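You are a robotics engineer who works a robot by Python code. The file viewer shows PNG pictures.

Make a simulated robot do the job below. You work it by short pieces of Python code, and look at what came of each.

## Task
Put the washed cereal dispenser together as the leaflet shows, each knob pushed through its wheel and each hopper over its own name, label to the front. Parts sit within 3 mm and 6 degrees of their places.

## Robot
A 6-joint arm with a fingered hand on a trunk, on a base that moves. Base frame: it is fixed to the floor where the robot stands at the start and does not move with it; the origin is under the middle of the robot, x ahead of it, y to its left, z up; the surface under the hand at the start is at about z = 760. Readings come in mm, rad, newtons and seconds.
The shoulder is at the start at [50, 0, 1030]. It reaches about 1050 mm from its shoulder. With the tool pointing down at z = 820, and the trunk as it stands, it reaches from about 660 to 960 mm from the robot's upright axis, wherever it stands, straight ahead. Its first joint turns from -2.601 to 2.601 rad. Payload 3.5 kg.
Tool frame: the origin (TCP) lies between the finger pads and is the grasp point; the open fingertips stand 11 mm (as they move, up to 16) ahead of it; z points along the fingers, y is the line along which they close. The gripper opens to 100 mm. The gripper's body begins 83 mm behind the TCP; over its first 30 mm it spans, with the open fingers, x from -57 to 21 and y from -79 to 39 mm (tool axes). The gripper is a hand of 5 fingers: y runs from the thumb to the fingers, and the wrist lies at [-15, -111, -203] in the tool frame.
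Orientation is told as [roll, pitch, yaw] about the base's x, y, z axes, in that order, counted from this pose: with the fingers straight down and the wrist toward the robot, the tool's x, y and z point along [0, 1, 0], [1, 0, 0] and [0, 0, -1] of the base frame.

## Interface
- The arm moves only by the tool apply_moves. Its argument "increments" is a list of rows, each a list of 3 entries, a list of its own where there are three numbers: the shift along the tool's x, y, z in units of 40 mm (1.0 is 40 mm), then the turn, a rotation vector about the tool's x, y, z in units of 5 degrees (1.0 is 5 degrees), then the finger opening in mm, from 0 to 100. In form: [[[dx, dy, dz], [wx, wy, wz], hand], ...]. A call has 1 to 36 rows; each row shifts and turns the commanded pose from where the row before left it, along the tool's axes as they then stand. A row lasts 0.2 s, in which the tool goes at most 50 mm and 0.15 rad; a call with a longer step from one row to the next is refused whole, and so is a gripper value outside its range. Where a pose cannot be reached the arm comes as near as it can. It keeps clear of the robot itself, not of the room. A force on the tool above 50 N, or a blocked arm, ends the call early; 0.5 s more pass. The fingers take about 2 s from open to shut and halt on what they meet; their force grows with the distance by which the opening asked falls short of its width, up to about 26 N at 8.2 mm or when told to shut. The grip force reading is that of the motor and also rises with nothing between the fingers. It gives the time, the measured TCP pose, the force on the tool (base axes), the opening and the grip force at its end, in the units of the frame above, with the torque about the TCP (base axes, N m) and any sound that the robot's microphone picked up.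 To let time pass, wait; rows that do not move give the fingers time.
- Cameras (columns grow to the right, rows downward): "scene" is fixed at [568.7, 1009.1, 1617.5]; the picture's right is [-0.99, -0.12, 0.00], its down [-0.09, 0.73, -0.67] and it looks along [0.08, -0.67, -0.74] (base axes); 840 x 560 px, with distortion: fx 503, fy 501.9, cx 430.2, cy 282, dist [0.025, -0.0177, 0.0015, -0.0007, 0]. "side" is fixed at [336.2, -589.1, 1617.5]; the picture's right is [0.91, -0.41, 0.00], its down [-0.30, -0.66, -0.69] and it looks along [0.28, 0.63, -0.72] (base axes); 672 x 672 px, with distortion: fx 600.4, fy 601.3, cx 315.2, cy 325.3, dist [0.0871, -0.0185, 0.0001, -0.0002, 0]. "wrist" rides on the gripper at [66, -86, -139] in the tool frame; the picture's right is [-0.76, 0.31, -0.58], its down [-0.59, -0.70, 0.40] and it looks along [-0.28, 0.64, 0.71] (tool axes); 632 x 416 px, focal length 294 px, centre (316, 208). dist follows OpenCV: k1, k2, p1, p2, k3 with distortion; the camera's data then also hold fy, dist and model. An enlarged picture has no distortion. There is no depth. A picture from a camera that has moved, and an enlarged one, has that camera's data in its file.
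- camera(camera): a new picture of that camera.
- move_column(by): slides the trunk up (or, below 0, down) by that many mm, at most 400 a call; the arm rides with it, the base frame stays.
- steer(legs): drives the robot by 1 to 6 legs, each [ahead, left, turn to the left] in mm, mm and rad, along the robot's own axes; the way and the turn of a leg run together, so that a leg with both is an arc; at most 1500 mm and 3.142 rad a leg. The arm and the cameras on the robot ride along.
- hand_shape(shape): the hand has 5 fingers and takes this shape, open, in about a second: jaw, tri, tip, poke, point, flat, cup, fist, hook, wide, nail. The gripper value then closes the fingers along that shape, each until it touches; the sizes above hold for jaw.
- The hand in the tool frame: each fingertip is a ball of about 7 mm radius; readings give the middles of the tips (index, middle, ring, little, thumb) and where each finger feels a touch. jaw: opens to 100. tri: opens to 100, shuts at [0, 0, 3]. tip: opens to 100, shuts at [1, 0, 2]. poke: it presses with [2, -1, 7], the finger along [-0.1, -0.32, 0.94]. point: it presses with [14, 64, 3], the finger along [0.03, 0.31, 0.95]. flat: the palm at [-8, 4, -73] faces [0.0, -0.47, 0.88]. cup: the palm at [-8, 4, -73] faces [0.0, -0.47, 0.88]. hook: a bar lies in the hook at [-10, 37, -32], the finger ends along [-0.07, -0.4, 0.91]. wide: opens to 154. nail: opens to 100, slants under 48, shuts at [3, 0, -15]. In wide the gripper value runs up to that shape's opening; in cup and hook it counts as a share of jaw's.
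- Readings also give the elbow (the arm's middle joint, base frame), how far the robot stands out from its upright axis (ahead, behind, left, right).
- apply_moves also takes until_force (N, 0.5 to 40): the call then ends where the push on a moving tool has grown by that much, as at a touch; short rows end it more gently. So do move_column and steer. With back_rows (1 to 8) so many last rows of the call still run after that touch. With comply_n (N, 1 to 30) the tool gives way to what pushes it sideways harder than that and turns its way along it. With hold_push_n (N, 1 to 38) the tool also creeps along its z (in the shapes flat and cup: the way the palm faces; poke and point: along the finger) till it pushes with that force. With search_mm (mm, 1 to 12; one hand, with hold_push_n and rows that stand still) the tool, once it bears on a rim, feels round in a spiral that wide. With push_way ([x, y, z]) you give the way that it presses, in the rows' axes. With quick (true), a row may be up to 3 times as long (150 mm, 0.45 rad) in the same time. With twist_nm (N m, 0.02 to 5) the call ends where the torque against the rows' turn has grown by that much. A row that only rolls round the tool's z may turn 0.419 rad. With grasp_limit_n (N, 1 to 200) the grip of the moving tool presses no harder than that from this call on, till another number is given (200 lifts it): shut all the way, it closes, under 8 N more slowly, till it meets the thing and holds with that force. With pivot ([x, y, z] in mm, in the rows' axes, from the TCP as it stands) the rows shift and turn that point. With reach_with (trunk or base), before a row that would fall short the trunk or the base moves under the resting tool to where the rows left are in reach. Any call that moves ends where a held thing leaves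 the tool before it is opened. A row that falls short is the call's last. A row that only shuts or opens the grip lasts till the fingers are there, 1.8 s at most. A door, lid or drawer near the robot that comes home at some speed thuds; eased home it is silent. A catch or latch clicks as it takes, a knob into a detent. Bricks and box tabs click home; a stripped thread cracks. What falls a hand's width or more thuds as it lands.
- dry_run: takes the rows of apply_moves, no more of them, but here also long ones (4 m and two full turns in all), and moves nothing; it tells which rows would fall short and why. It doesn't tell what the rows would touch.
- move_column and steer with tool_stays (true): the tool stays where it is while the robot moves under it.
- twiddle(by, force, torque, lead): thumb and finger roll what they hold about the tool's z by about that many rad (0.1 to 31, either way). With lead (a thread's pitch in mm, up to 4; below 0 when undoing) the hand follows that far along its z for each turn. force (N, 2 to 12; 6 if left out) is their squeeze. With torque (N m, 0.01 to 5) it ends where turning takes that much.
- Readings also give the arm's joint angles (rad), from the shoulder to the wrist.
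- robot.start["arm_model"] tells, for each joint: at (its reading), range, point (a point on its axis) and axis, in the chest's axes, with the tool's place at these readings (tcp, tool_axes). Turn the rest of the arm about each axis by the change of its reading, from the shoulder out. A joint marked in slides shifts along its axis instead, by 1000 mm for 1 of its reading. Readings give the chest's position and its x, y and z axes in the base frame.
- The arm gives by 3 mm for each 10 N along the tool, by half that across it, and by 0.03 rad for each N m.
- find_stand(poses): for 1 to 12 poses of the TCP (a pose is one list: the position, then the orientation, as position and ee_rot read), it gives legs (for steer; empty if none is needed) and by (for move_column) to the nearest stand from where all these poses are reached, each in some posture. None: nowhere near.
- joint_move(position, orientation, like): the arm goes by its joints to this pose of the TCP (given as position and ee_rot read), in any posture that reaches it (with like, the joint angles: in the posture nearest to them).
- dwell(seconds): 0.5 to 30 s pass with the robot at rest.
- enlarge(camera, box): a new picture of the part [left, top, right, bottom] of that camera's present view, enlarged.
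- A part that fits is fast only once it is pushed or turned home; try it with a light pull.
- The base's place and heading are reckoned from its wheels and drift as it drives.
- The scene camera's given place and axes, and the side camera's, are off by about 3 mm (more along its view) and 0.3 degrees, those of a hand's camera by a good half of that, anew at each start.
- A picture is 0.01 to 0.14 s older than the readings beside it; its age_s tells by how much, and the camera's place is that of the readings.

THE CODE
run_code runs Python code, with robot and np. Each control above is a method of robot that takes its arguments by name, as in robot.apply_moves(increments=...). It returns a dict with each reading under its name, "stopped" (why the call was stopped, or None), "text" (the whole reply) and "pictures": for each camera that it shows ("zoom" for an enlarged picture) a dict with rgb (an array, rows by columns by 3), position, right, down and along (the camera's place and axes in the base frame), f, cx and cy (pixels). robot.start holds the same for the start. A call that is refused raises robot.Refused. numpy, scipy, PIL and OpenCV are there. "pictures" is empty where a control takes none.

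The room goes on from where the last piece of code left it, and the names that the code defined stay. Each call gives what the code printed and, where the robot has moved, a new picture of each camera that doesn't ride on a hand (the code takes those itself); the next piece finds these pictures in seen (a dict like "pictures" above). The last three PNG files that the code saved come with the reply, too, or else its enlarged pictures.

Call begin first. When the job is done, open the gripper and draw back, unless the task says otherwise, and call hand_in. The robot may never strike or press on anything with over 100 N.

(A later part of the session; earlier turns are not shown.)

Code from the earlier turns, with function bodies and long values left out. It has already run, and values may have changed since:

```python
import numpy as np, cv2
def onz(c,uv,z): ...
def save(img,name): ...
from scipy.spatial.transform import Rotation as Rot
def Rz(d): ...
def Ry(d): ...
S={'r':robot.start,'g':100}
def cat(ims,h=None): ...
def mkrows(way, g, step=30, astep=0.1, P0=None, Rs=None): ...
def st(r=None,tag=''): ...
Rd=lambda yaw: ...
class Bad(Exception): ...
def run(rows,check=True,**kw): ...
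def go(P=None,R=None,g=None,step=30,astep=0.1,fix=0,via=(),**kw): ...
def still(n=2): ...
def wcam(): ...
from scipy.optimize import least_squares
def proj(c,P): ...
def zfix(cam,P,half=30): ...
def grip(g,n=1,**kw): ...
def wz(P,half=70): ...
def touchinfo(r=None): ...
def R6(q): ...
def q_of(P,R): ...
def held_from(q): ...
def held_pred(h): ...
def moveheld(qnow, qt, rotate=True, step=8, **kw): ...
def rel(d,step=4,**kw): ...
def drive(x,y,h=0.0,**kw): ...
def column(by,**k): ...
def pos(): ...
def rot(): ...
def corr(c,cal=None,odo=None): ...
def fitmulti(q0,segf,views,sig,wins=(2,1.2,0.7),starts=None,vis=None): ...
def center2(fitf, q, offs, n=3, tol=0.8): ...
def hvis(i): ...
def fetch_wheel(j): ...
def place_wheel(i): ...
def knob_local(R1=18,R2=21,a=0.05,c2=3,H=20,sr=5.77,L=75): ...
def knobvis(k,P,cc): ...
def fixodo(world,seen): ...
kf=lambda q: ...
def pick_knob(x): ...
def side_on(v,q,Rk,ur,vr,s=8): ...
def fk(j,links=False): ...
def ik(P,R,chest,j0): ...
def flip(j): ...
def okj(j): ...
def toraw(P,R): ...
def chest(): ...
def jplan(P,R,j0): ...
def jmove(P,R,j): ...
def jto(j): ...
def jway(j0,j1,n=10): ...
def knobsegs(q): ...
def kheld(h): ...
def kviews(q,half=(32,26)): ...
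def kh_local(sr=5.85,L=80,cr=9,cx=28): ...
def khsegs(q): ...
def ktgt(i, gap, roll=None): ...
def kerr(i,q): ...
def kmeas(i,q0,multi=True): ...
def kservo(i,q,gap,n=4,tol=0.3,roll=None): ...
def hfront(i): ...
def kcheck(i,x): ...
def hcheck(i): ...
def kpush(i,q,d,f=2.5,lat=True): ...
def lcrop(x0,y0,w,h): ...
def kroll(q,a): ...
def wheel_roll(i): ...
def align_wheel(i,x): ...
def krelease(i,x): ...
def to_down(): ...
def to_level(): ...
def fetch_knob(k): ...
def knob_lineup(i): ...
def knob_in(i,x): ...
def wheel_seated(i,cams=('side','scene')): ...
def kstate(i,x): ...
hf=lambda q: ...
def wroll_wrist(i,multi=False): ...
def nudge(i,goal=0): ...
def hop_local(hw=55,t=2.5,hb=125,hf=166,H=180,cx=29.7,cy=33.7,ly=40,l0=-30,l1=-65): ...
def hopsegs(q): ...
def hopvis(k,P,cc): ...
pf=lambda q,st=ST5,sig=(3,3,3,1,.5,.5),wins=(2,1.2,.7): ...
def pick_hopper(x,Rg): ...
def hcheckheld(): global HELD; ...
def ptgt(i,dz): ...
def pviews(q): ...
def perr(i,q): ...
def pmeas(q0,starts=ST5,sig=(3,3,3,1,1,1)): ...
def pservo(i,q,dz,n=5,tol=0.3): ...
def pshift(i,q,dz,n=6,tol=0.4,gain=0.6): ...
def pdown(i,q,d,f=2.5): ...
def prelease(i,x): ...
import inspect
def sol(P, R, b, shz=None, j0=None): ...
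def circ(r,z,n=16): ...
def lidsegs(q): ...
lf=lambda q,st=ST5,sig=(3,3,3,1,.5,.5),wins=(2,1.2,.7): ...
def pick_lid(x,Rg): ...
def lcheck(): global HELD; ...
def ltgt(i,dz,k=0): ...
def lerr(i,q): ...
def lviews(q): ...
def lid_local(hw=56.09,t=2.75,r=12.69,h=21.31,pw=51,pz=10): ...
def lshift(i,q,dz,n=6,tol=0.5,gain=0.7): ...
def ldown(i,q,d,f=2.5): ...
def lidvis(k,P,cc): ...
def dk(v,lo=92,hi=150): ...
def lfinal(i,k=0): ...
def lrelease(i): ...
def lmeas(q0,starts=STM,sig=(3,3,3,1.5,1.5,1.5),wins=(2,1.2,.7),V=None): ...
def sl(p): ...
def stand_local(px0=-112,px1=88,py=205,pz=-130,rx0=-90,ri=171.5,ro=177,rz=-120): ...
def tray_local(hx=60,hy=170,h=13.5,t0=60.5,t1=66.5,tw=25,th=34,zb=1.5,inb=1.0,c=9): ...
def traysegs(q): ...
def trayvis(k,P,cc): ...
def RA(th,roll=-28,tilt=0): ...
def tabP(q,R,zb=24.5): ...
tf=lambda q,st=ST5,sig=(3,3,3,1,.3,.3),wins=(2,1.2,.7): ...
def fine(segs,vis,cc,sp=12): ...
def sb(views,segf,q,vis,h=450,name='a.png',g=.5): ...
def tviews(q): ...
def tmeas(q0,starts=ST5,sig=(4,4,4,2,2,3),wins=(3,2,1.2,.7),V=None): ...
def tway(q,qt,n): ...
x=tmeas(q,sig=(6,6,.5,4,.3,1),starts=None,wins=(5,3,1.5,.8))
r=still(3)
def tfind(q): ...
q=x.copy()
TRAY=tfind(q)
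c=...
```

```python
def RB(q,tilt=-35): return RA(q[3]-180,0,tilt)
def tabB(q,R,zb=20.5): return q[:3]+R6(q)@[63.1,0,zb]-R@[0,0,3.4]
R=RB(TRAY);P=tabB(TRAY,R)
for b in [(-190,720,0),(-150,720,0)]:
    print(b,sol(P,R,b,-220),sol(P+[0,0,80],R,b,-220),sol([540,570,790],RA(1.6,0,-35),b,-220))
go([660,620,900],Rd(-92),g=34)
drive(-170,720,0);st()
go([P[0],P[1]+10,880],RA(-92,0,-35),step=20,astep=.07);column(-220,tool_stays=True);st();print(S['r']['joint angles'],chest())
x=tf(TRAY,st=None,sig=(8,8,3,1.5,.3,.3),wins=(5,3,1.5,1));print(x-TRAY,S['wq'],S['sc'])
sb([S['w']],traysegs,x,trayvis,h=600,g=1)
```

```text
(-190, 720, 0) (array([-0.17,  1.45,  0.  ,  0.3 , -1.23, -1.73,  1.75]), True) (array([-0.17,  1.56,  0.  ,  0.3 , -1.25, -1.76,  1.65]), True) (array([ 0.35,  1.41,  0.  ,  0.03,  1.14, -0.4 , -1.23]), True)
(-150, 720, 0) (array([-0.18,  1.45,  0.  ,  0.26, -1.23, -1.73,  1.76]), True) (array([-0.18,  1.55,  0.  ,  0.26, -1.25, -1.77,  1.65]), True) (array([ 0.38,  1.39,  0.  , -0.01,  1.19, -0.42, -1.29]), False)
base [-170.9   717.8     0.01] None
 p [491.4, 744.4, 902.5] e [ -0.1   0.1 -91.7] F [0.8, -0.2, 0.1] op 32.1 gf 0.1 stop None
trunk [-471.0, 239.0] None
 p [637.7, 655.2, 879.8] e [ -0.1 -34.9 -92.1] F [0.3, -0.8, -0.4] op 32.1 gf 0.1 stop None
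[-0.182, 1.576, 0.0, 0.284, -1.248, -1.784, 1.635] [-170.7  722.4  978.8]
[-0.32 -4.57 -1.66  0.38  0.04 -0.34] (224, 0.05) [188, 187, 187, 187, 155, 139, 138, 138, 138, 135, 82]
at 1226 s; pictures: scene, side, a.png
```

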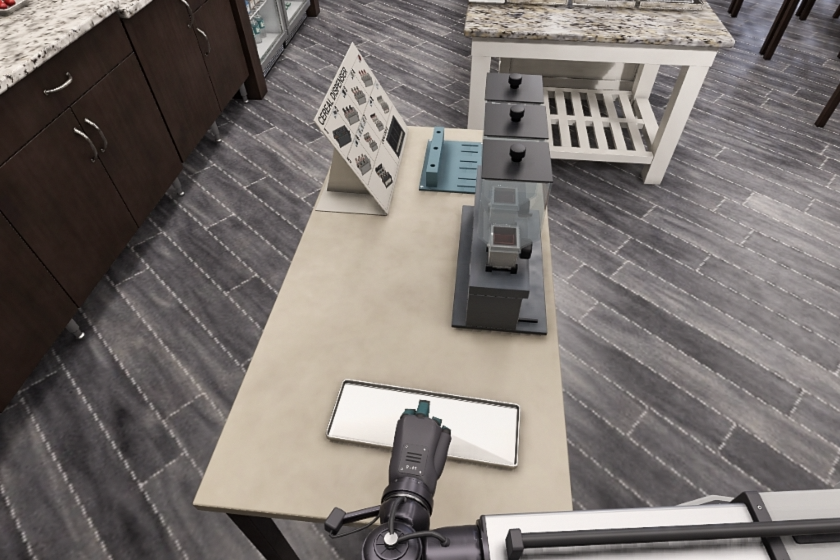

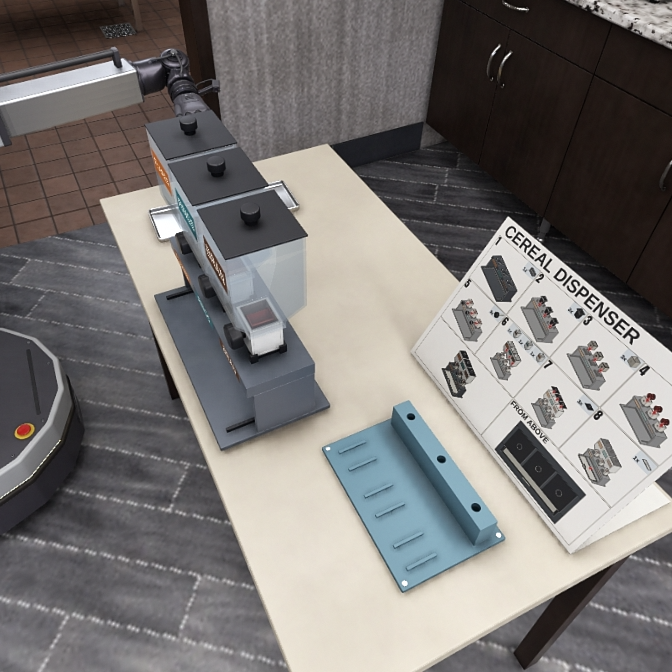

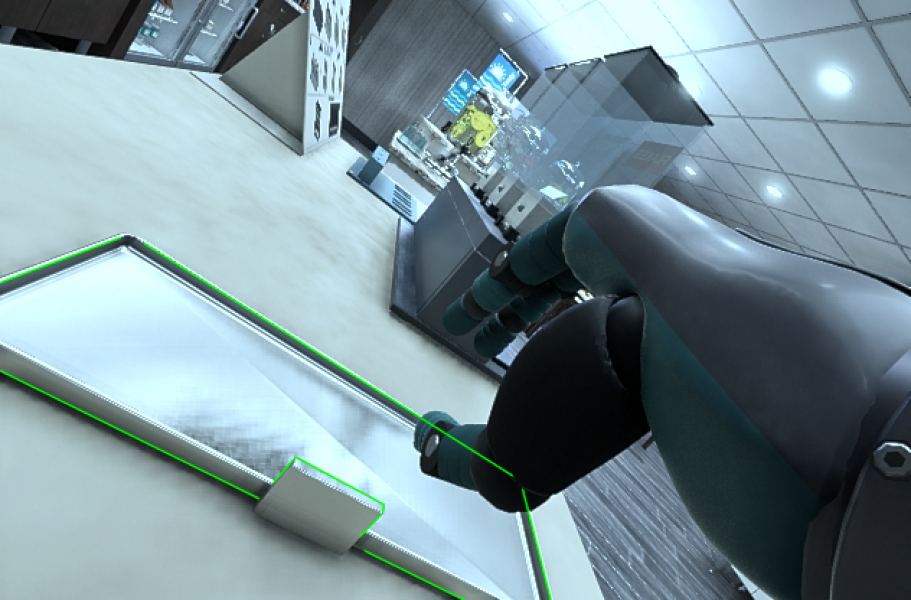

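```python
fixodo(TRAY,x);TRAY[3]=x[3]-0.2;R=RB(TRAY);P=tabB(TRAY,R,21.5);o=P-TRAY[:3]
go(P+[0,0,45],R,g=22,step=10);still(2);x=tf(TRAY,st=None,sig=(5,5,3,1.5,.3,.3),wins=(3,2,1.2,.7));print(x-TRAY,S['wq'],S['sc'])
x=center2(tf,x,[o+[0,0,28],o+[0,0,10],o],tol=1.0,n=2);st();print(touchinfo()[-1])
sb([S['w'],zfix('scene',P,40)],traysegs,x,trayvis,h=550,g=.8)
```

```text
[ 0.72 -0.16 -0.23  0.33 -0.04 -0.26] (238, 0.06) [215, 215, 215, 215, 214, 214, 190, 143, 143, 142, 141]
 c [ 0.44 -0.3  -2.3 ] (232, 0.13)
 c [-2.62 -0.1   0.45] (230, 0.12)
 p [638.8, 646.4, 779.6] e [ -0.1 -35.  -91.6] F [-0.9, -0.5, 2.1] op 22.3 gf 0.2 stop None
touch: [-, -, -, -, [3.4, -18.5, 12.1]]
at 1234 s; pictures: scene, side, a.png
```

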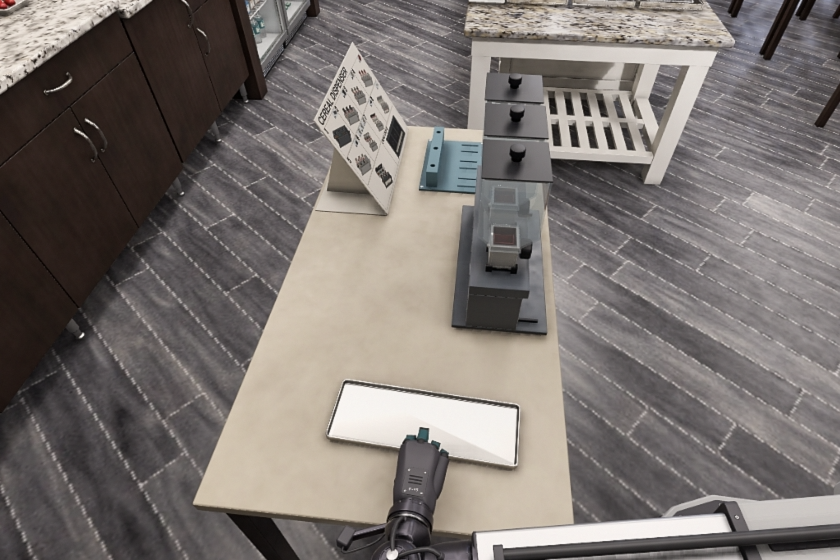

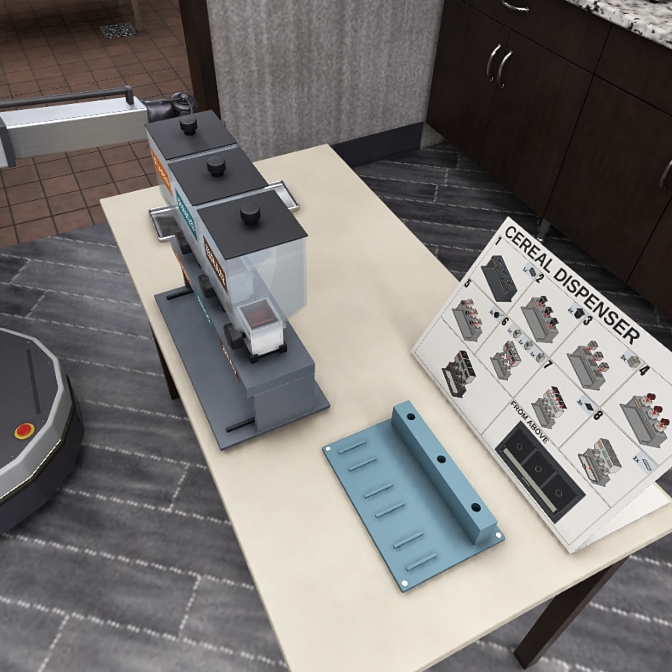

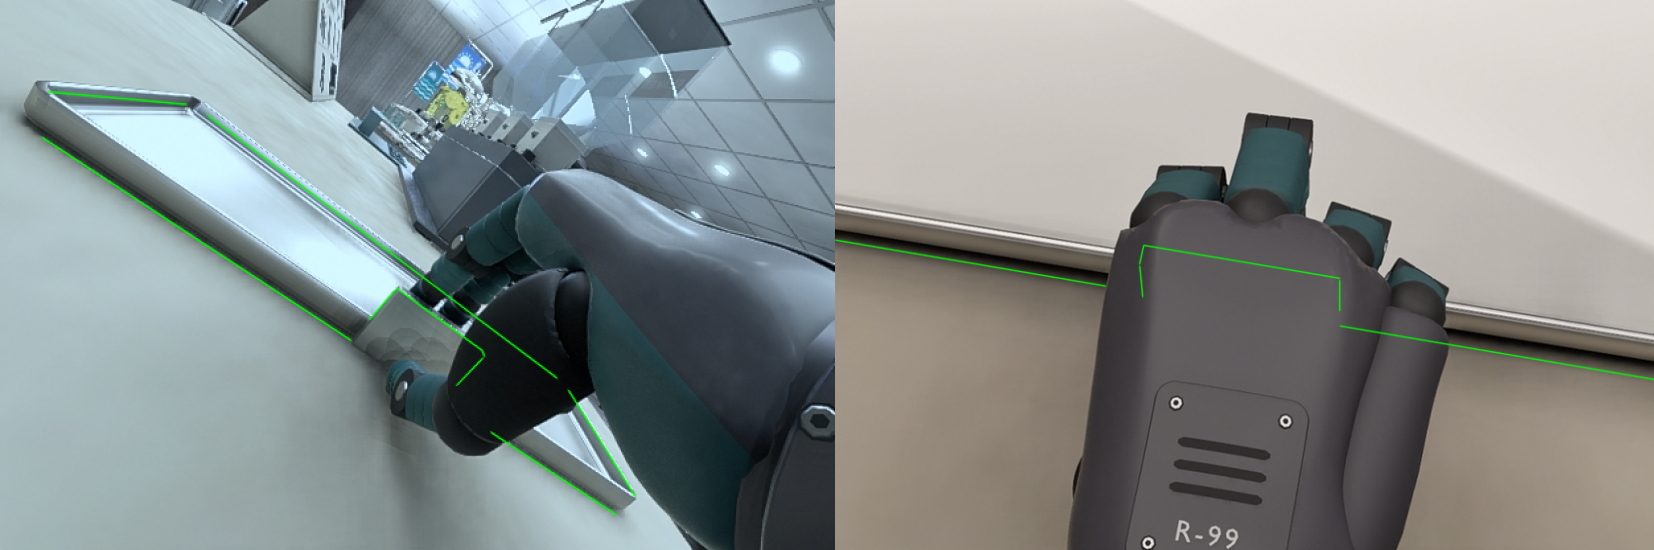

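```python
rel([0,0,3.2],step=1.5);still(1);print(touchinfo()[-1],pos())
grip(16,2);grip(12,2);print(touchinfo()[-1]);r=grip(0,1,grasp_limit_n=200);r=still(5);st();print(touchinfo()[-2:],r.get('mean force'),r['wrist_torque'])
w0=wz(P,200)
rel([0,0,12],step=1.5);r=still(6);print(r.get('mean force'),r['wrist_torque'],touchinfo()[-2:],r['gripper_force'],r['opening'])
w1=wz(P,200)
save(cat([w0['rgb'],w1['rgb']],550),'a.png');save(zfix('scene',TRAY[:3],110)['rgb'],'b.png')
```

```text
touch: [-, -, -, -, [4.3, -20.8, 12.4]] [633.91 649.95 784.67]
stopped in row 2: the held thing left the tool; the commanded pose is now the measured one
 p [638.6, 646.1, 783.1] e [  0.1 -34.8 -91.6] F [0.7, 0.7, 2.6] op 7.2 gf 25.9 stop None
['fingertips: [[8.1, 10.4, 2.1], [-13.3, 7.0, 1.4], [-23.1, -19.5, -55.1], [-32.0, -16.2, -61.3], [0.1, -8.0, 1.6]]', 'touch: [[9.0, 9.6, -8.7], [-14.8, 2.8, 0.5], -, -, [0.2, -4.2, 2.9]]'] [0.15, 1.12, 2.67] [0.22, -0.06, 0.03]
[0.16, -0.01, -2.73] [0.18, 0.02, -0.02] ['fingertips: [[8.4, 7.4, 1.8], [-5.6, 8.4, 2.5], [-23.1, -19.5, -55.1], [-32.0, -16.2, -61.3], [-2.1, -8.3, 1.4]]', 'touch: [[7.7, 5.8, -9.8], [-6.0, 5.2, 1.1], -, -, [-0.2, -4.4, 3.8]]'] 26.0 3.0
at 1243 s; pictures: scene, side, a.png, b.png
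```

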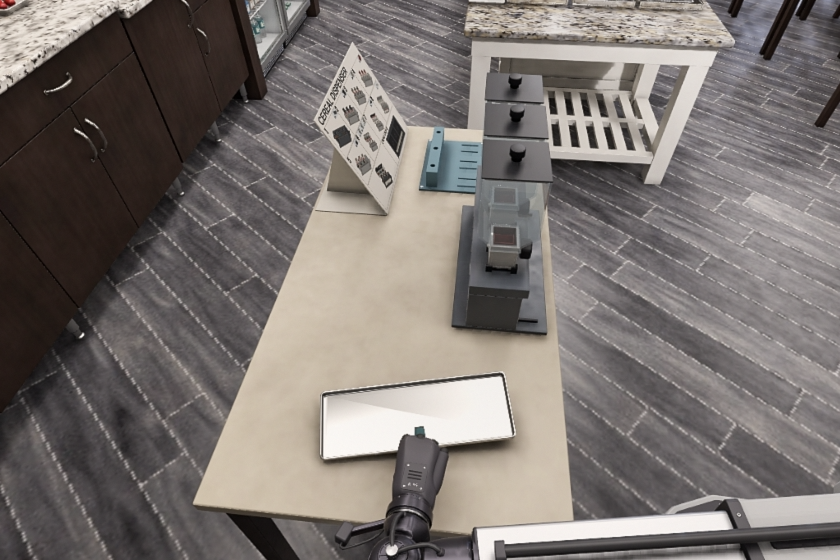

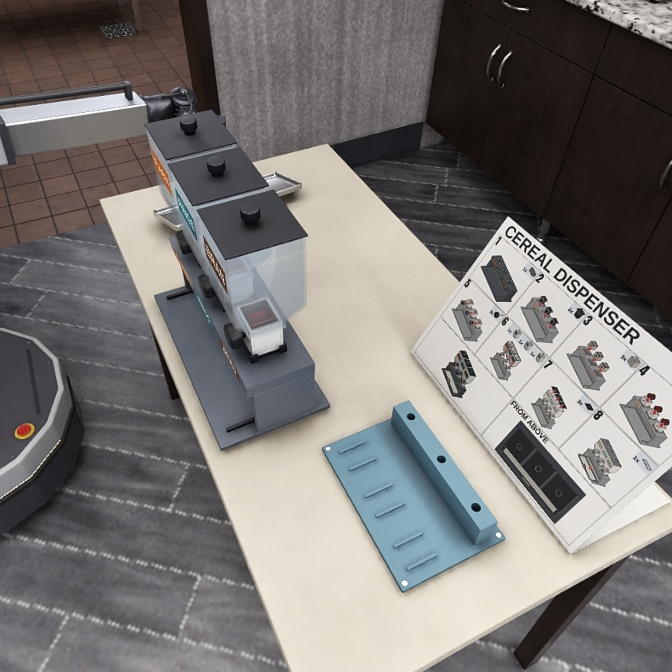

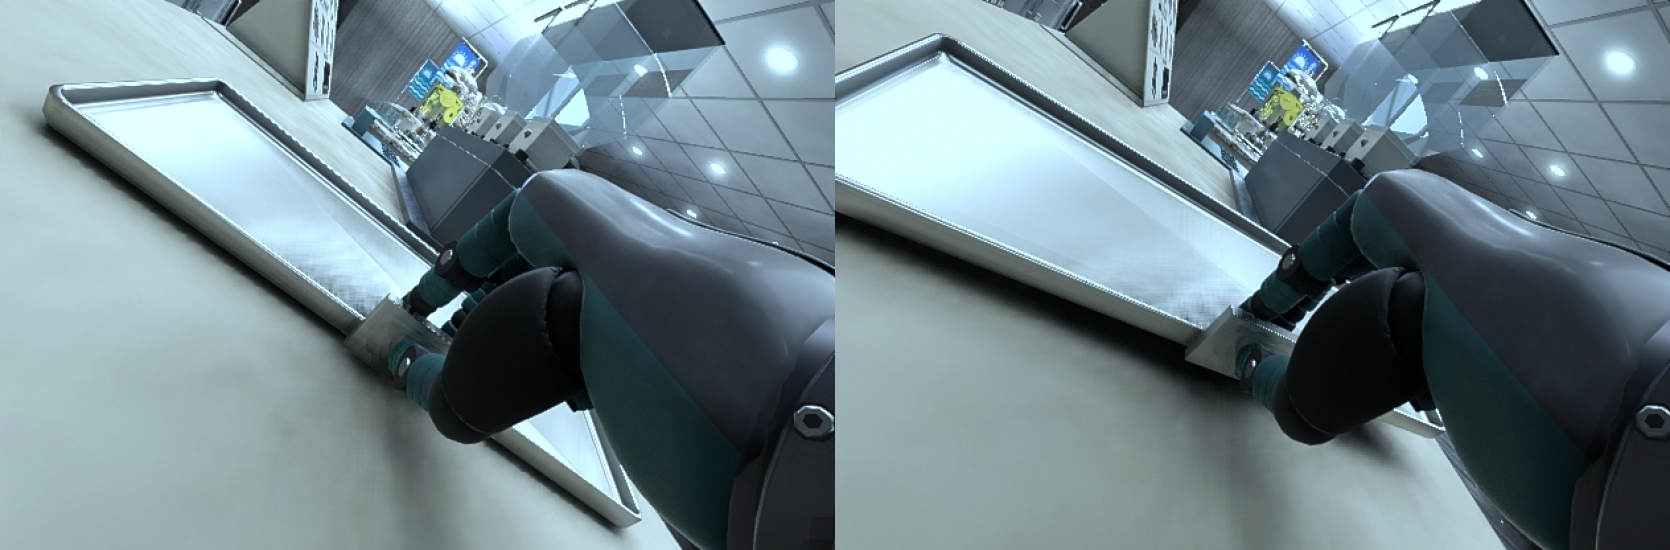

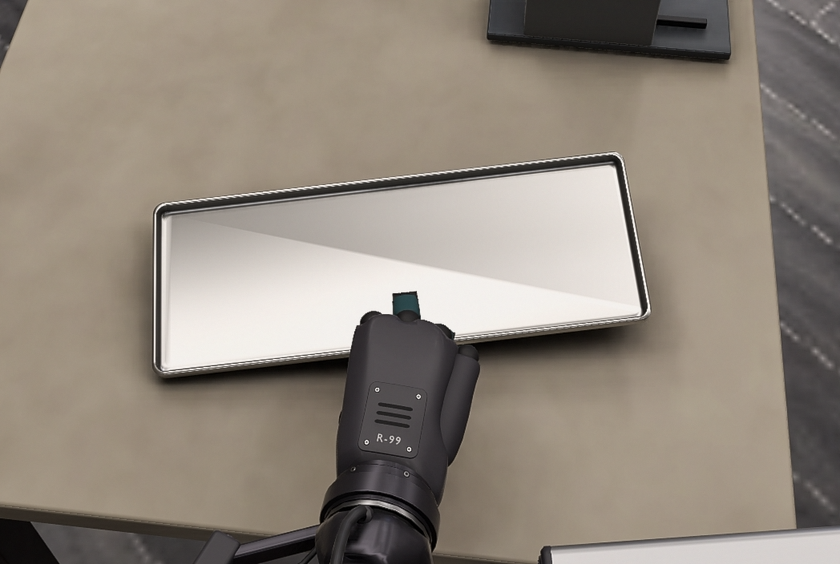

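```python
cz=zfix('scene',TRAY[:3],110);cc=corr(cz);cw=corr(w1)
cor=np.array([[-60,-170,13],[-60,170,13],[60,170,13],[60,-170,13]],float);uv=np.array([(156,202),(622,151),(652,317),(153,372)],float)
kw_=w1['rgb'].shape[0]/550
wp=np.array([[-60,-170,13],[66,-25,34]],float);wuv=np.array([(942-835,31),(1229-835,304)],float)*kw_
def f(q): return np.r_[(proj(cc,cor@R6(q).T+q[:3])-uv).ravel(),0.5*(proj(cw,wp@R6(q).T+q[:3])-wuv).ravel()]
q0=TRAY.copy();q0[3]=105;q0[2]=780;s=least_squares(f,q0);print(s.x,s.fun)
x,_=fitmulti(s.x,traysegs,[w1,cz],(3,3,3,2,2,2),wins=(3,2,1.2,.7),vis=trayvis);print(x,S['sc'])
HELD=held_from(x);print(HELD[0],rot().T@(x[:3]+R6(x)@[63,0,34]-pos()))
sb([w1,cz],traysegs,x,trayvis,h=550,g=1)
```

```text
[647.45 579.04 782.14 103.32   3.15  10.17] [-1.77 -0.91 -0.37 -0.06  1.06 -0.22 -1.38  0.25  1.08  2.11  0.81  1.52]
[647.08 583.38 785.54 103.44   4.25  12.01] [288, 268, 267, 263, 257, 256, 254, 250, 247, 229, 170]
[12.86 48.78 44.28] [ -2.5    5.3  -10.48]
at 1243 s; pictures: a.png
```

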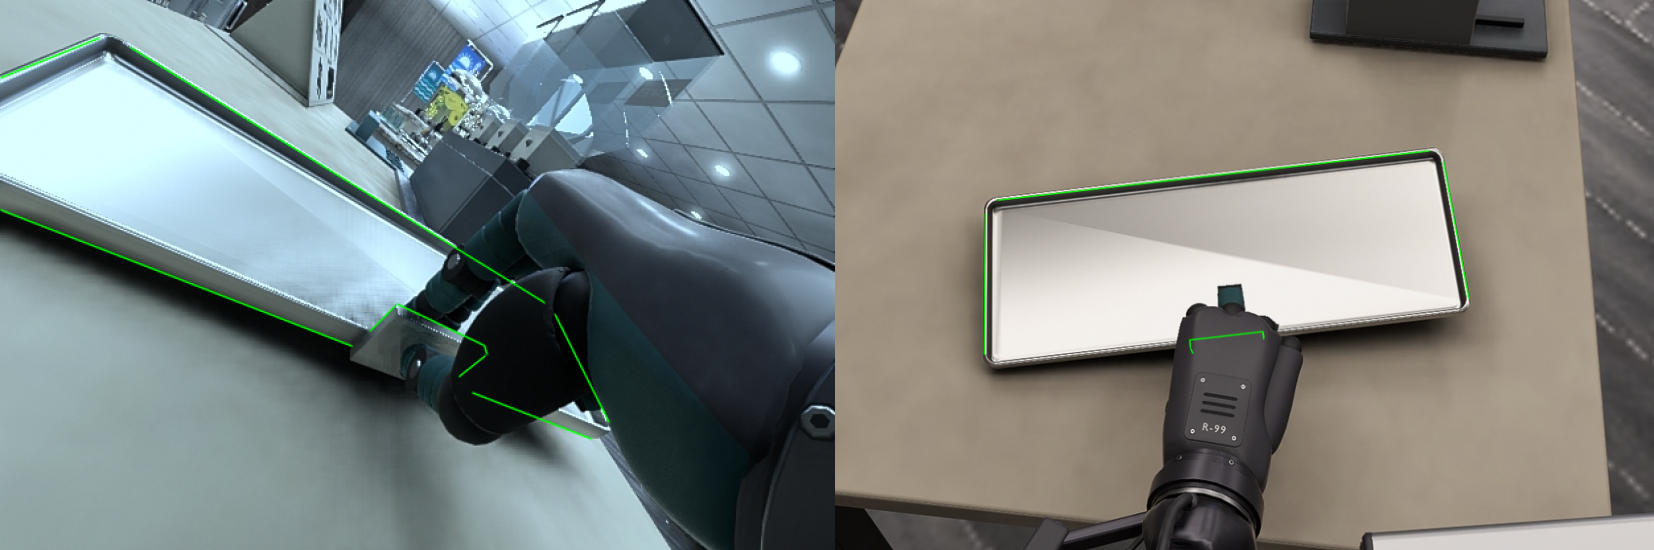

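```python
def tcheck(starts=None,fixed=('scene',),sig=(4,4,4,3,3,3)):
    global HELD
    q0=held_pred(HELD);w=wz(q0[:3]+R6(q0)@[30,0,15],220);V=[w]+[zfix(c,q0[:3]+[0,0,10],110) for c in fixed];S['V']=V
    best=None
    for dy,dp in [(0,0),(2,0),(-2,0),(0,2.5),(0,-2.5)]:
        D=Rz(dy)@R6(q0)@Ry(dp);tb=q0[:3]+R6(q0)@[63,0,22];q1=q_of(tb-D@[63,0,22],D)
        x,_=fitmulti(q1,traysegs,V,sig,wins=(3,2,1.2,.7),vis=trayvis,starts=starts or [(0,0,0),(2.5,0,0),(-2.5,0,0),(0,2.5,0),(0,-2.5,0)])
        if best is None or S['sc'][0]>best[0]: best=(S['sc'][0],x)
    x=best[1];h=held_from(x)
    print('tray',x,best[0],'change',np.degrees(Rot.from_matrix(R6(x)@R6(q0).T).as_rotvec()),'tab',rot().T@(x[:3]+R6(x)@[63,0,34]-pos()),touchinfo()[-1],S['r']['opening']);HELD=h
    return x
moveheld(held_pred(HELD),np.r_[645,580,780,103.4,0,0],step=3,astep=.03);still(4)
x=tcheck();sb(S['V'],traysegs,x,trayvis,h=550,g=1)
```

```text
Traceback (most recent call last):
  File "code176", line 3, in tcheck
    q0=held_pred(HELD);w=wz(q0[:3]+R6(q0)@[30,0,15],220);V=[w]+[zfix(c,q0[:3]+[0,0,10],110) for c in fixed];S['V']=V
                         ~~^^^^^^^^^^^^^^^^^^^^^^^^^^^^^
  File "code21", line 5, in wz
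    c=tag(zoomat('wrist',P,half),'wrist');return c
          ~~~~~~^^^^^^^^^^^^^^^^
  File "code40", line 14, in zoomat
    return zoom(cam,[round(u-hw),round(v-half),round(u+hw),round(v+half)])
  File "code2", line 3, in zoom
    r=robot.enlarge(camera=cam, box=[int(b) for b in box]); return r['pictures']['zoom']
Refused: -36 is not a number from 0 to 632
at 1246 s; pictures: scene, side
```

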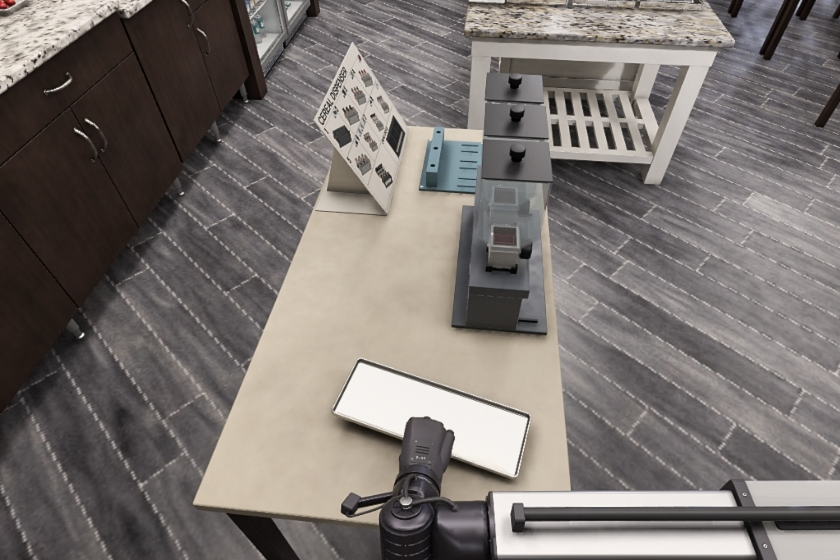

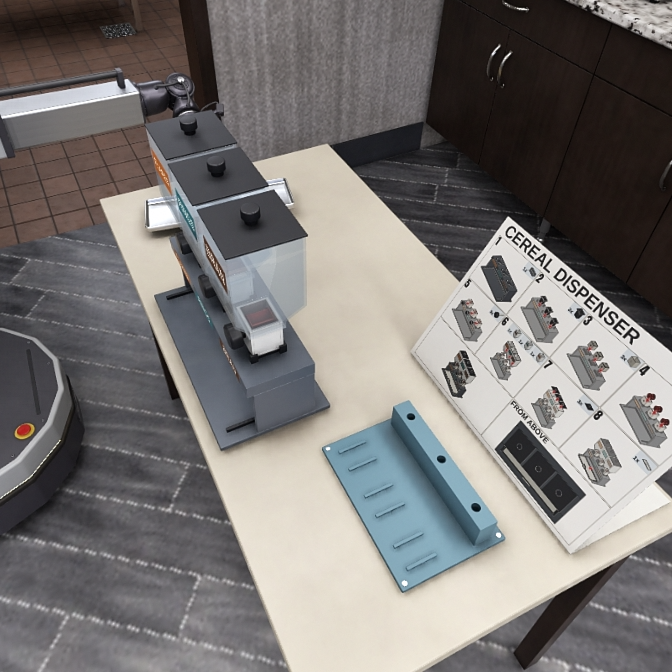

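```python
ims=[]
for i in range(3):
    r=still(3);print(r.get('mean force'),r['wrist_torque'],touchinfo()[-2:],r['opening'],r['gripper_force']);ims.append(zfix('scene',[640,580,780],110)['rgb'])
w=wz(pos(),200)
save(cat(ims,380),'a.png');save(w['rgb'],'b.png');st()
```

```text
[0.13, 0.01, -2.88] [0.18, -0.05, -0.02] ['fingertips: [[8.3, 9.6, 3.0], [-6.0, 6.1, 2.3], [-23.1, -19.5, -55.1], [-32.0, -16.2, -61.3], [2.6, -8.7, 1.9]]', 'touch: [[9.5, 8.3, -8.4], [-3.8, 2.1, 0.1], -, -, [1.1, -3.9, 1.8]]'] 4.6 25.8
[0.08, 0.29, -2.75] [0.19, -0.05, 0.01] ['fingertips: [[8.3, 9.6, 3.0], [-7.6, 6.9, 2.3], [-23.1, -19.5, -55.1], [-32.0, -16.2, -61.3], [1.3, -8.1, 0.9]]', 'touch: [[9.0, 8.7, -8.6], [-8.3, 2.5, 0.5], -, -, [1.3, -2.7, 1.9]]'] 4.4 25.9
[0.21, 0.04, -2.71] [0.18, 0.03, -0.04] ['fingertips: [[8.0, 9.8, 3.4], [-10.9, 7.2, 1.8], [-23.1, -19.5, -55.1], [-32.0, -16.2, -61.3], [0.5, -6.6, 1.1]]', 'touch: [[9.0, 7.8, -9.3], [-10.0, 2.9, 0.9], -, -, [0.1, -3.2, 1.9]]'] 5.0 25.8
 p [636.1, 638.5, 801.5] e [  1.3 -22.2 -91.8] F [-0.4, 0.2, -3.7] op 5.0 gf 25.8 stop None
at 1248 s; pictures: scene, side, a.png, b.png
```

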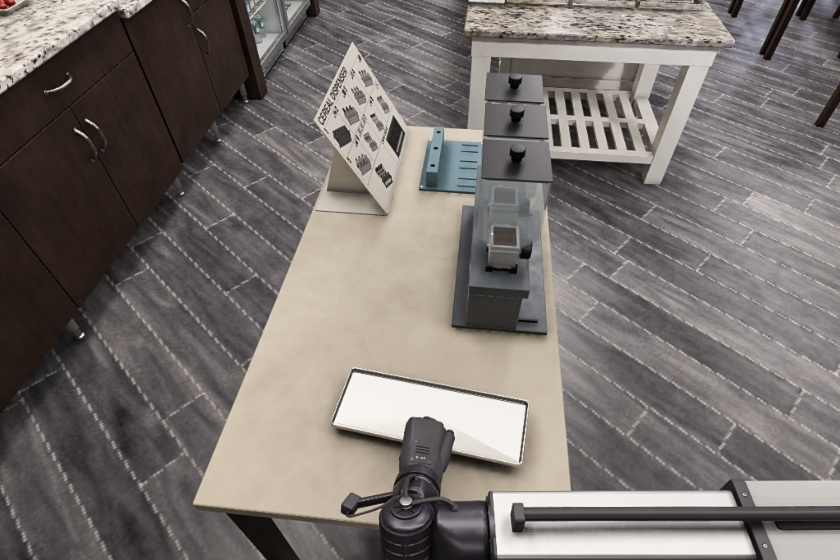

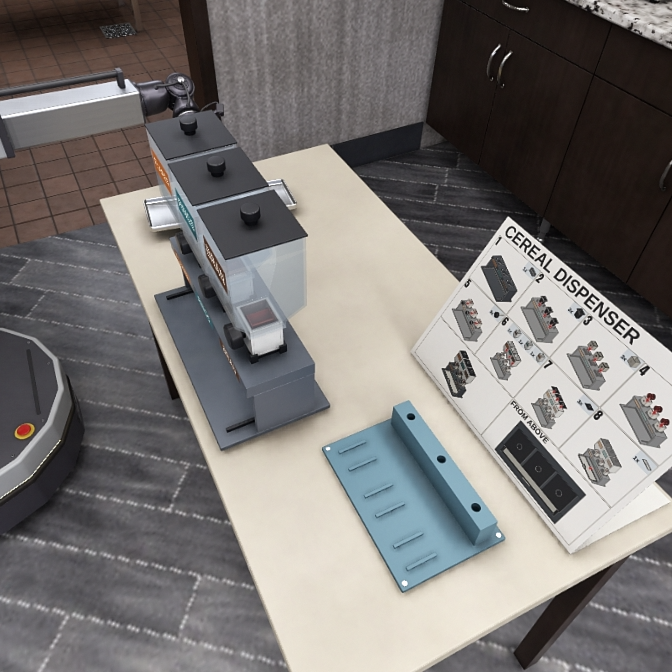

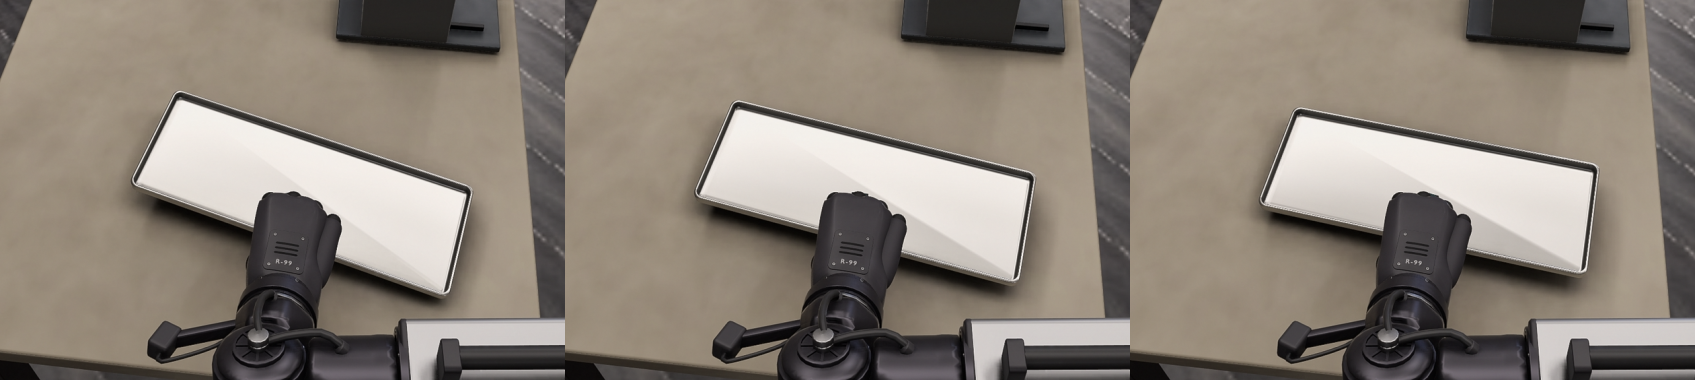

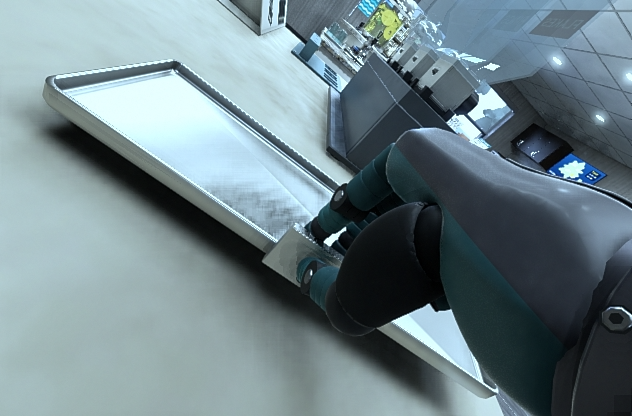

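```python
def quickyaw(z=793):
    c=zfix('scene',[640,580,780],110);g=c['rgb'].astype(float);m=((g.min(2)>178)&((g[...,0]-g[...,2])<20)).astype(np.uint8)
    m=cv2.morphologyEx(m,cv2.MORPH_OPEN,np.ones((5,5),np.uint8));n,l,s,_=cv2.connectedComponentsWithStats(m);k=1+s[1:,4].argmax()
    cn=cv2.convexHull(cv2.findNonZero((l==k).astype(np.uint8)))[:,0];cc=corr(c)
    P=np.array([onz(cc,u,z-11)[:2] for u in cn],np.float32);(cx,cy),(a,b),an=cv2.minAreaRect(P)
    return np.round([cx,cy,min(a,b),max(a,b),(an+(90 if a>b else 0))%180],1)
for i in range(12):
    r=still(1);print(r['time'],quickyaw(),r['fingertips'][0],r['fingertips'][1],r['fingertips'][4])
save(zfix('scene',[640,580,780],110)['rgb'],'a.png')
```

```text
1248.2 [632.  573.7 105.9 330.5  89.5] [9.5, 8.9, 3.1] [-6.2, 7.7, 2.6] [1.0, -7.2, 0.6]
1248.5 [625.5 573.5 106.3 330.8  87.2] [9.5, 8.9, 3.1] [-9.3, 7.5, 2.2] [-0.3, -6.4, 0.2]
1248.9 [631.2 574.2 106.5 330.3  90.1] [9.5, 8.9, 3.1] [-7.8, 8.5, 2.6] [-0.3, -6.4, 0.2]
1249.2 [626.8 574.1 106.3 330.6  88.5] [9.5, 8.9, 3.1] [-10.4, 7.6, 2.2] [-0.3, -6.4, 0.2]
1249.5 [626.4 574.  106.6 330.8  89.2] [9.5, 8.9, 3.1] [-10.4, 7.6, 2.2] [-0.3, -6.4, 0.2]
1249.8 [626.5 574.1 106.6 330.8  89.1] [9.5, 8.9, 3.1] [-10.4, 7.6, 2.2] [-0.3, -6.4, 0.2]
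1250.1 [626.6 574.1 106.6 330.8  89.2] [9.5, 8.9, 3.1] [-10.4, 7.6, 2.2] [-0.3, -6.4, 0.2]
1250.4 [626.5 574.1 106.5 330.8  89.2] [9.5, 8.9, 3.1] [-10.4, 7.6, 2.2] [-0.3, -6.4, 0.2]
1250.7 [626.5 574.1 106.5 330.8  89.2] [9.5, 8.9, 3.1] [-10.4, 7.6, 2.2] [-0.3, -6.4, 0.2]
1251.0 [626.5 574.1 106.6 330.8  89.2] [9.5, 8.9, 3.1] [-10.4, 7.6, 2.2] [-0.3, -6.4, 0.2]
1251.3 [626.5 574.1 106.6 330.8  89.2] [9.5, 8.9, 3.1] [-10.4, 7.6, 2.2] [-0.3, -6.4, 0.2]
1251.6 [626.5 574.1 106.6 330.8  89.2] [9.5, 8.9, 3.1] [-10.4, 7.6, 2.2] [-0.3, -6.4, 0.2]
at 1252 s; pictures: scene, side, a.png
```

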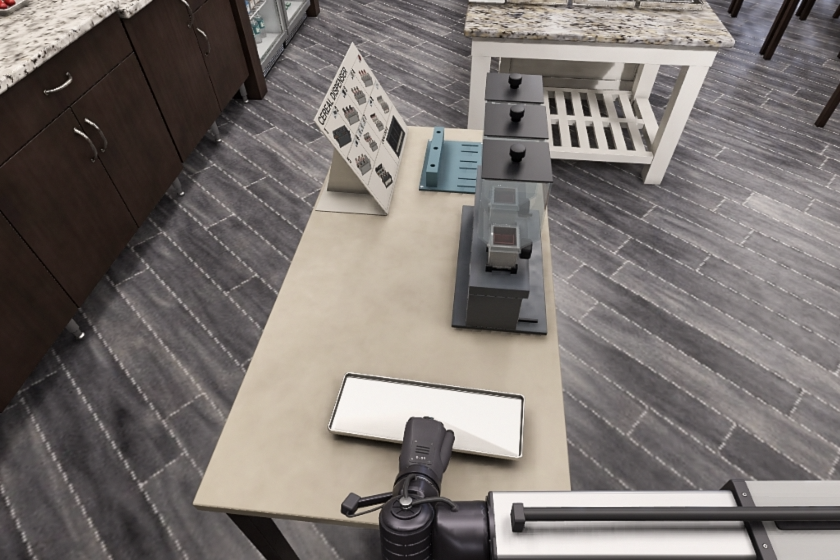

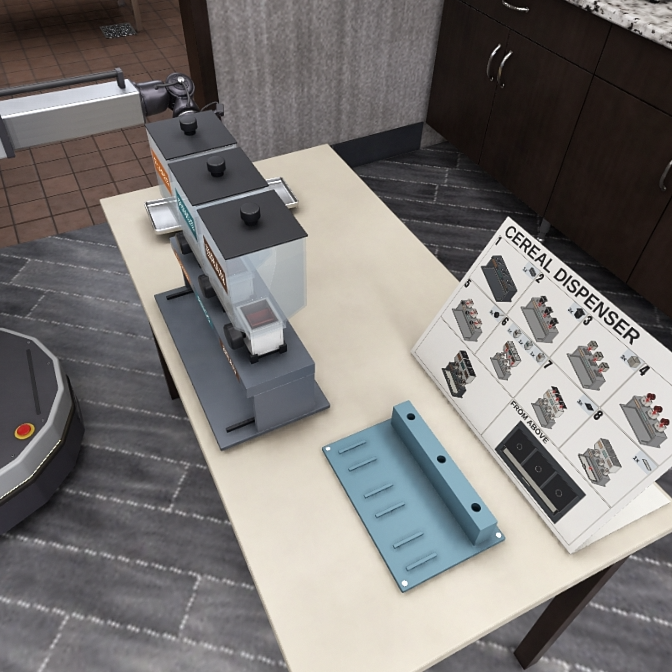

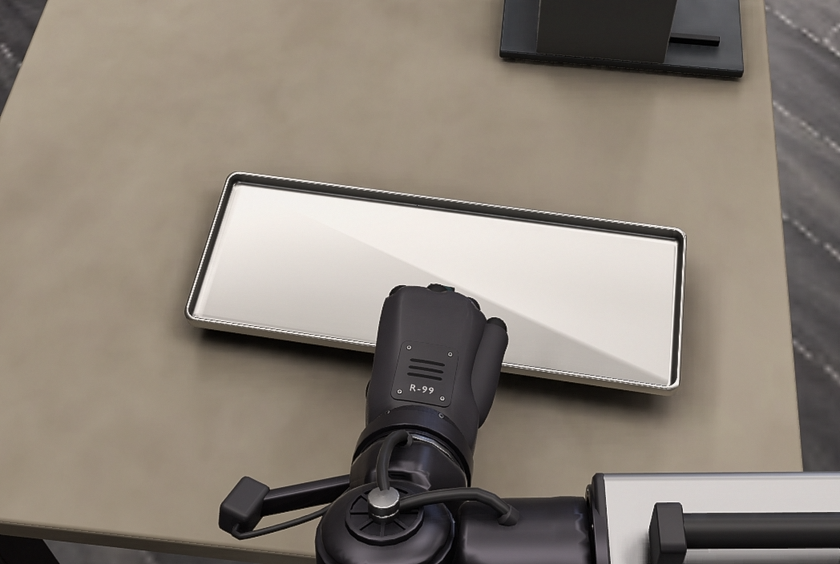

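```python
src=inspect.getsource(tcheck).replace(",220)",",200)");exec(src)
HELD=held_from(np.r_[626.5,574.1,780,89.2,0,0])
q0=held_pred(HELD);V=[wz(q0[:3]+R6(q0)@[30,0,15],200),zfix('scene',q0[:3],110),zfix('side',q0[:3],110)];best=[]
for dp in (-5,0,5,10):
  for dr in (-5,-2.5,0,2.5,5):
    q1=q0.copy();q1[5]=dp;q1[4]=dr;q1[2]+=dp*1.1
    x,_=fitmulti(q1,traysegs,V[:2],(5,5,5,3,3,3),wins=(4,2,1.2,.7),vis=trayvis,starts=[(0,0,0),(0,3,0)]);best.append((S['sc'][0],x))
best.sort(key=lambda b:-b[0]);print(best[:4]);x=best[0][1];HELD=held_from(x);print(rot().T@(x[:3]+R6(x)@[63,0,34]-pos()))
sb(V[:2],traysegs,x,trayvis,h=550,g=1);sb(V[2:],traysegs,x,trayvis,h=550,g=1,name='b.png')
```

```text
[(334, array([626.94, 576.46, 780.95,  87.92,   2.44,   2.72])), (334, array([626.97, 576.46, 780.95,  87.92,   2.45,   2.72])), (333, array([626.96, 576.47, 780.96,  87.92,   2.45,   2.73])), (286, array([627.21, 576.94, 779.68,  88.11,   1.9 ,   0.61]))]
[-1.38  4.82 -7.37]
at 1252 s; pictures: a.png, b.png
```

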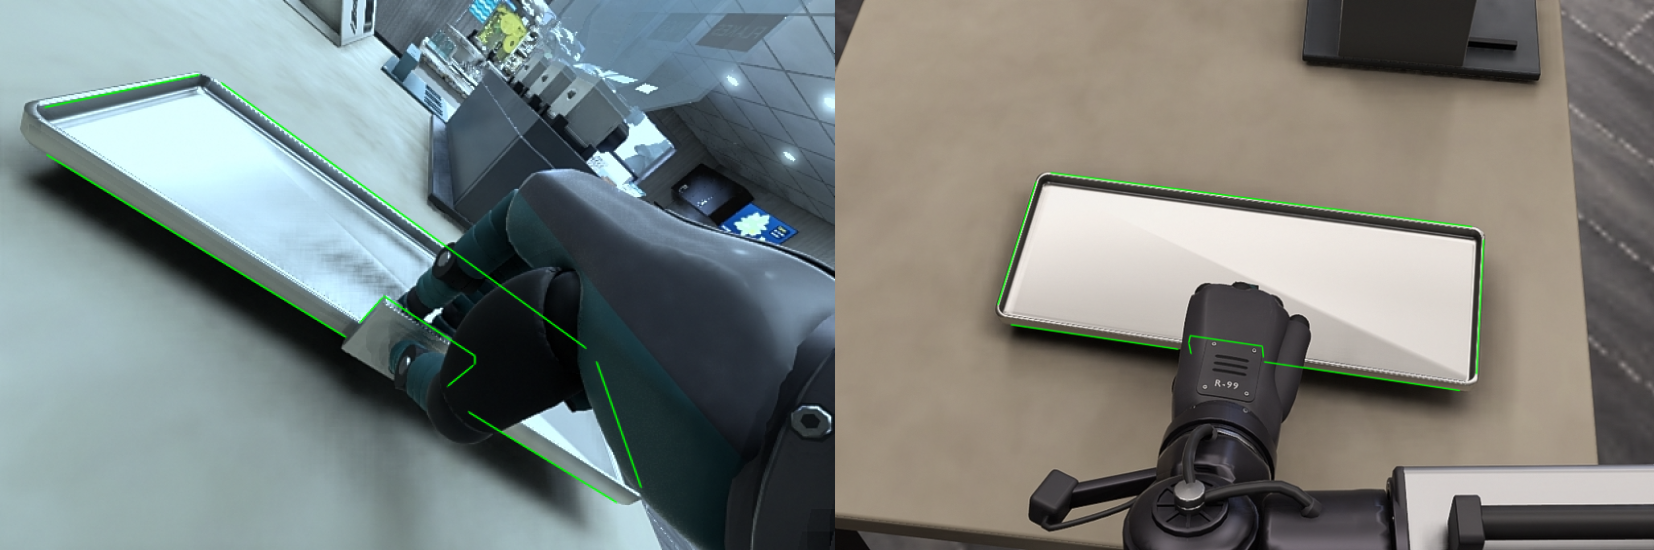

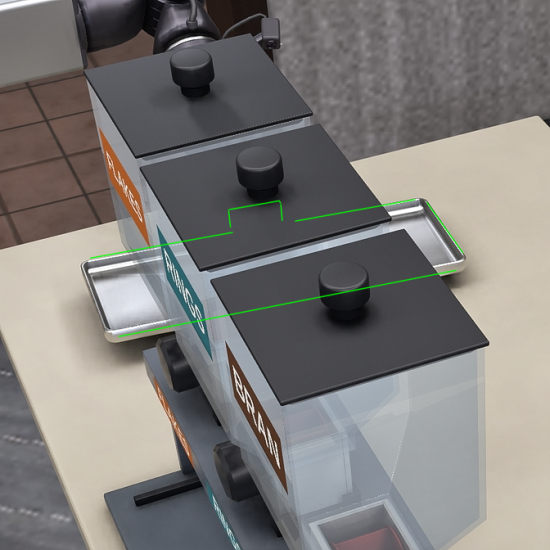

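```python
def tmove(q,qt,n,ramp=4):
    # smooth move of the held tray from q to qt about its own centre
    P0=pos();R0=rot();rv=Rot.from_matrix(R6(qt)@R6(q).T).as_rotvec();v=np.minimum(1,np.minimum(np.arange(1,n+1),np.arange(n,0,-1))/ramp);ts=np.cumsum(v)/v.sum()
    w=[]
    for t in ts:
        D=Rot.from_rotvec(rv*t).as_matrix();w.append((q[:3]+(np.array(qt[:3])-q[:3])*t+D@(P0-q[:3]),D@R0))
    return run(mkrows(w,0,45,0.14))
q=held_pred(HELD)
for qt in [np.r_[625,575,778,120,0,0],np.r_[620,570,778,150,0,0],np.r_[615,565,778,181.6,0,0]]:
    r=tmove(q,qt,20);print(r['stopped']);r=still(3);print(r.get('mean force'),r['wrist_torque'],touchinfo()[-1],quickyaw(791));q=qt
x=tcheck();sb(S['V'],traysegs,x,trayvis,h=550,g=1);print(S['r']['joint angles'])
```

```text
None
[0.23, 0.15, -3.2] [0.18, 0.09, 0.01] touch: [[9.6, 8.7, -8.8], [-8.0, 3.8, 1.3], -, -, [0.2, -2.0, 1.8]] [622.5 572.5 105.9 328.8 116.4]
None
[0.43, 0.25, -3.28] [0.13, 0.12, 0.02] touch: [[9.1, 9.1, -8.8], [-8.5, 3.9, 1.4], -, -, [-0.1, -1.8, 2.1]] [619.8 564.3 109.1 327.2 146.9]
None
[0.24, 0.05, -2.98] [-0.02, 0.21, 0.0] touch: [[8.9, 8.4, -8.1], [-9.2, 4.1, 1.1], -, -, [0.0, -3.4, 3.0]] [613.7 557.2 108.1 327.1 176.5]
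tray [612.71 558.72 776.79 178.53  -1.11  -2.53] 146 change [ 1.07  2.68 -3.18] tab [-3.09  3.53 -9.98] touch: [[8.9, 8.4, -8.1], [-9.2, 4.1, 1.1], -, -, [0.0, -3.4, 3.0]] 8.2
[0.37, 1.525, 0.0, 0.059, 0.613, -0.679, -0.682]
at 1267 s; pictures: scene, side, a.png
```

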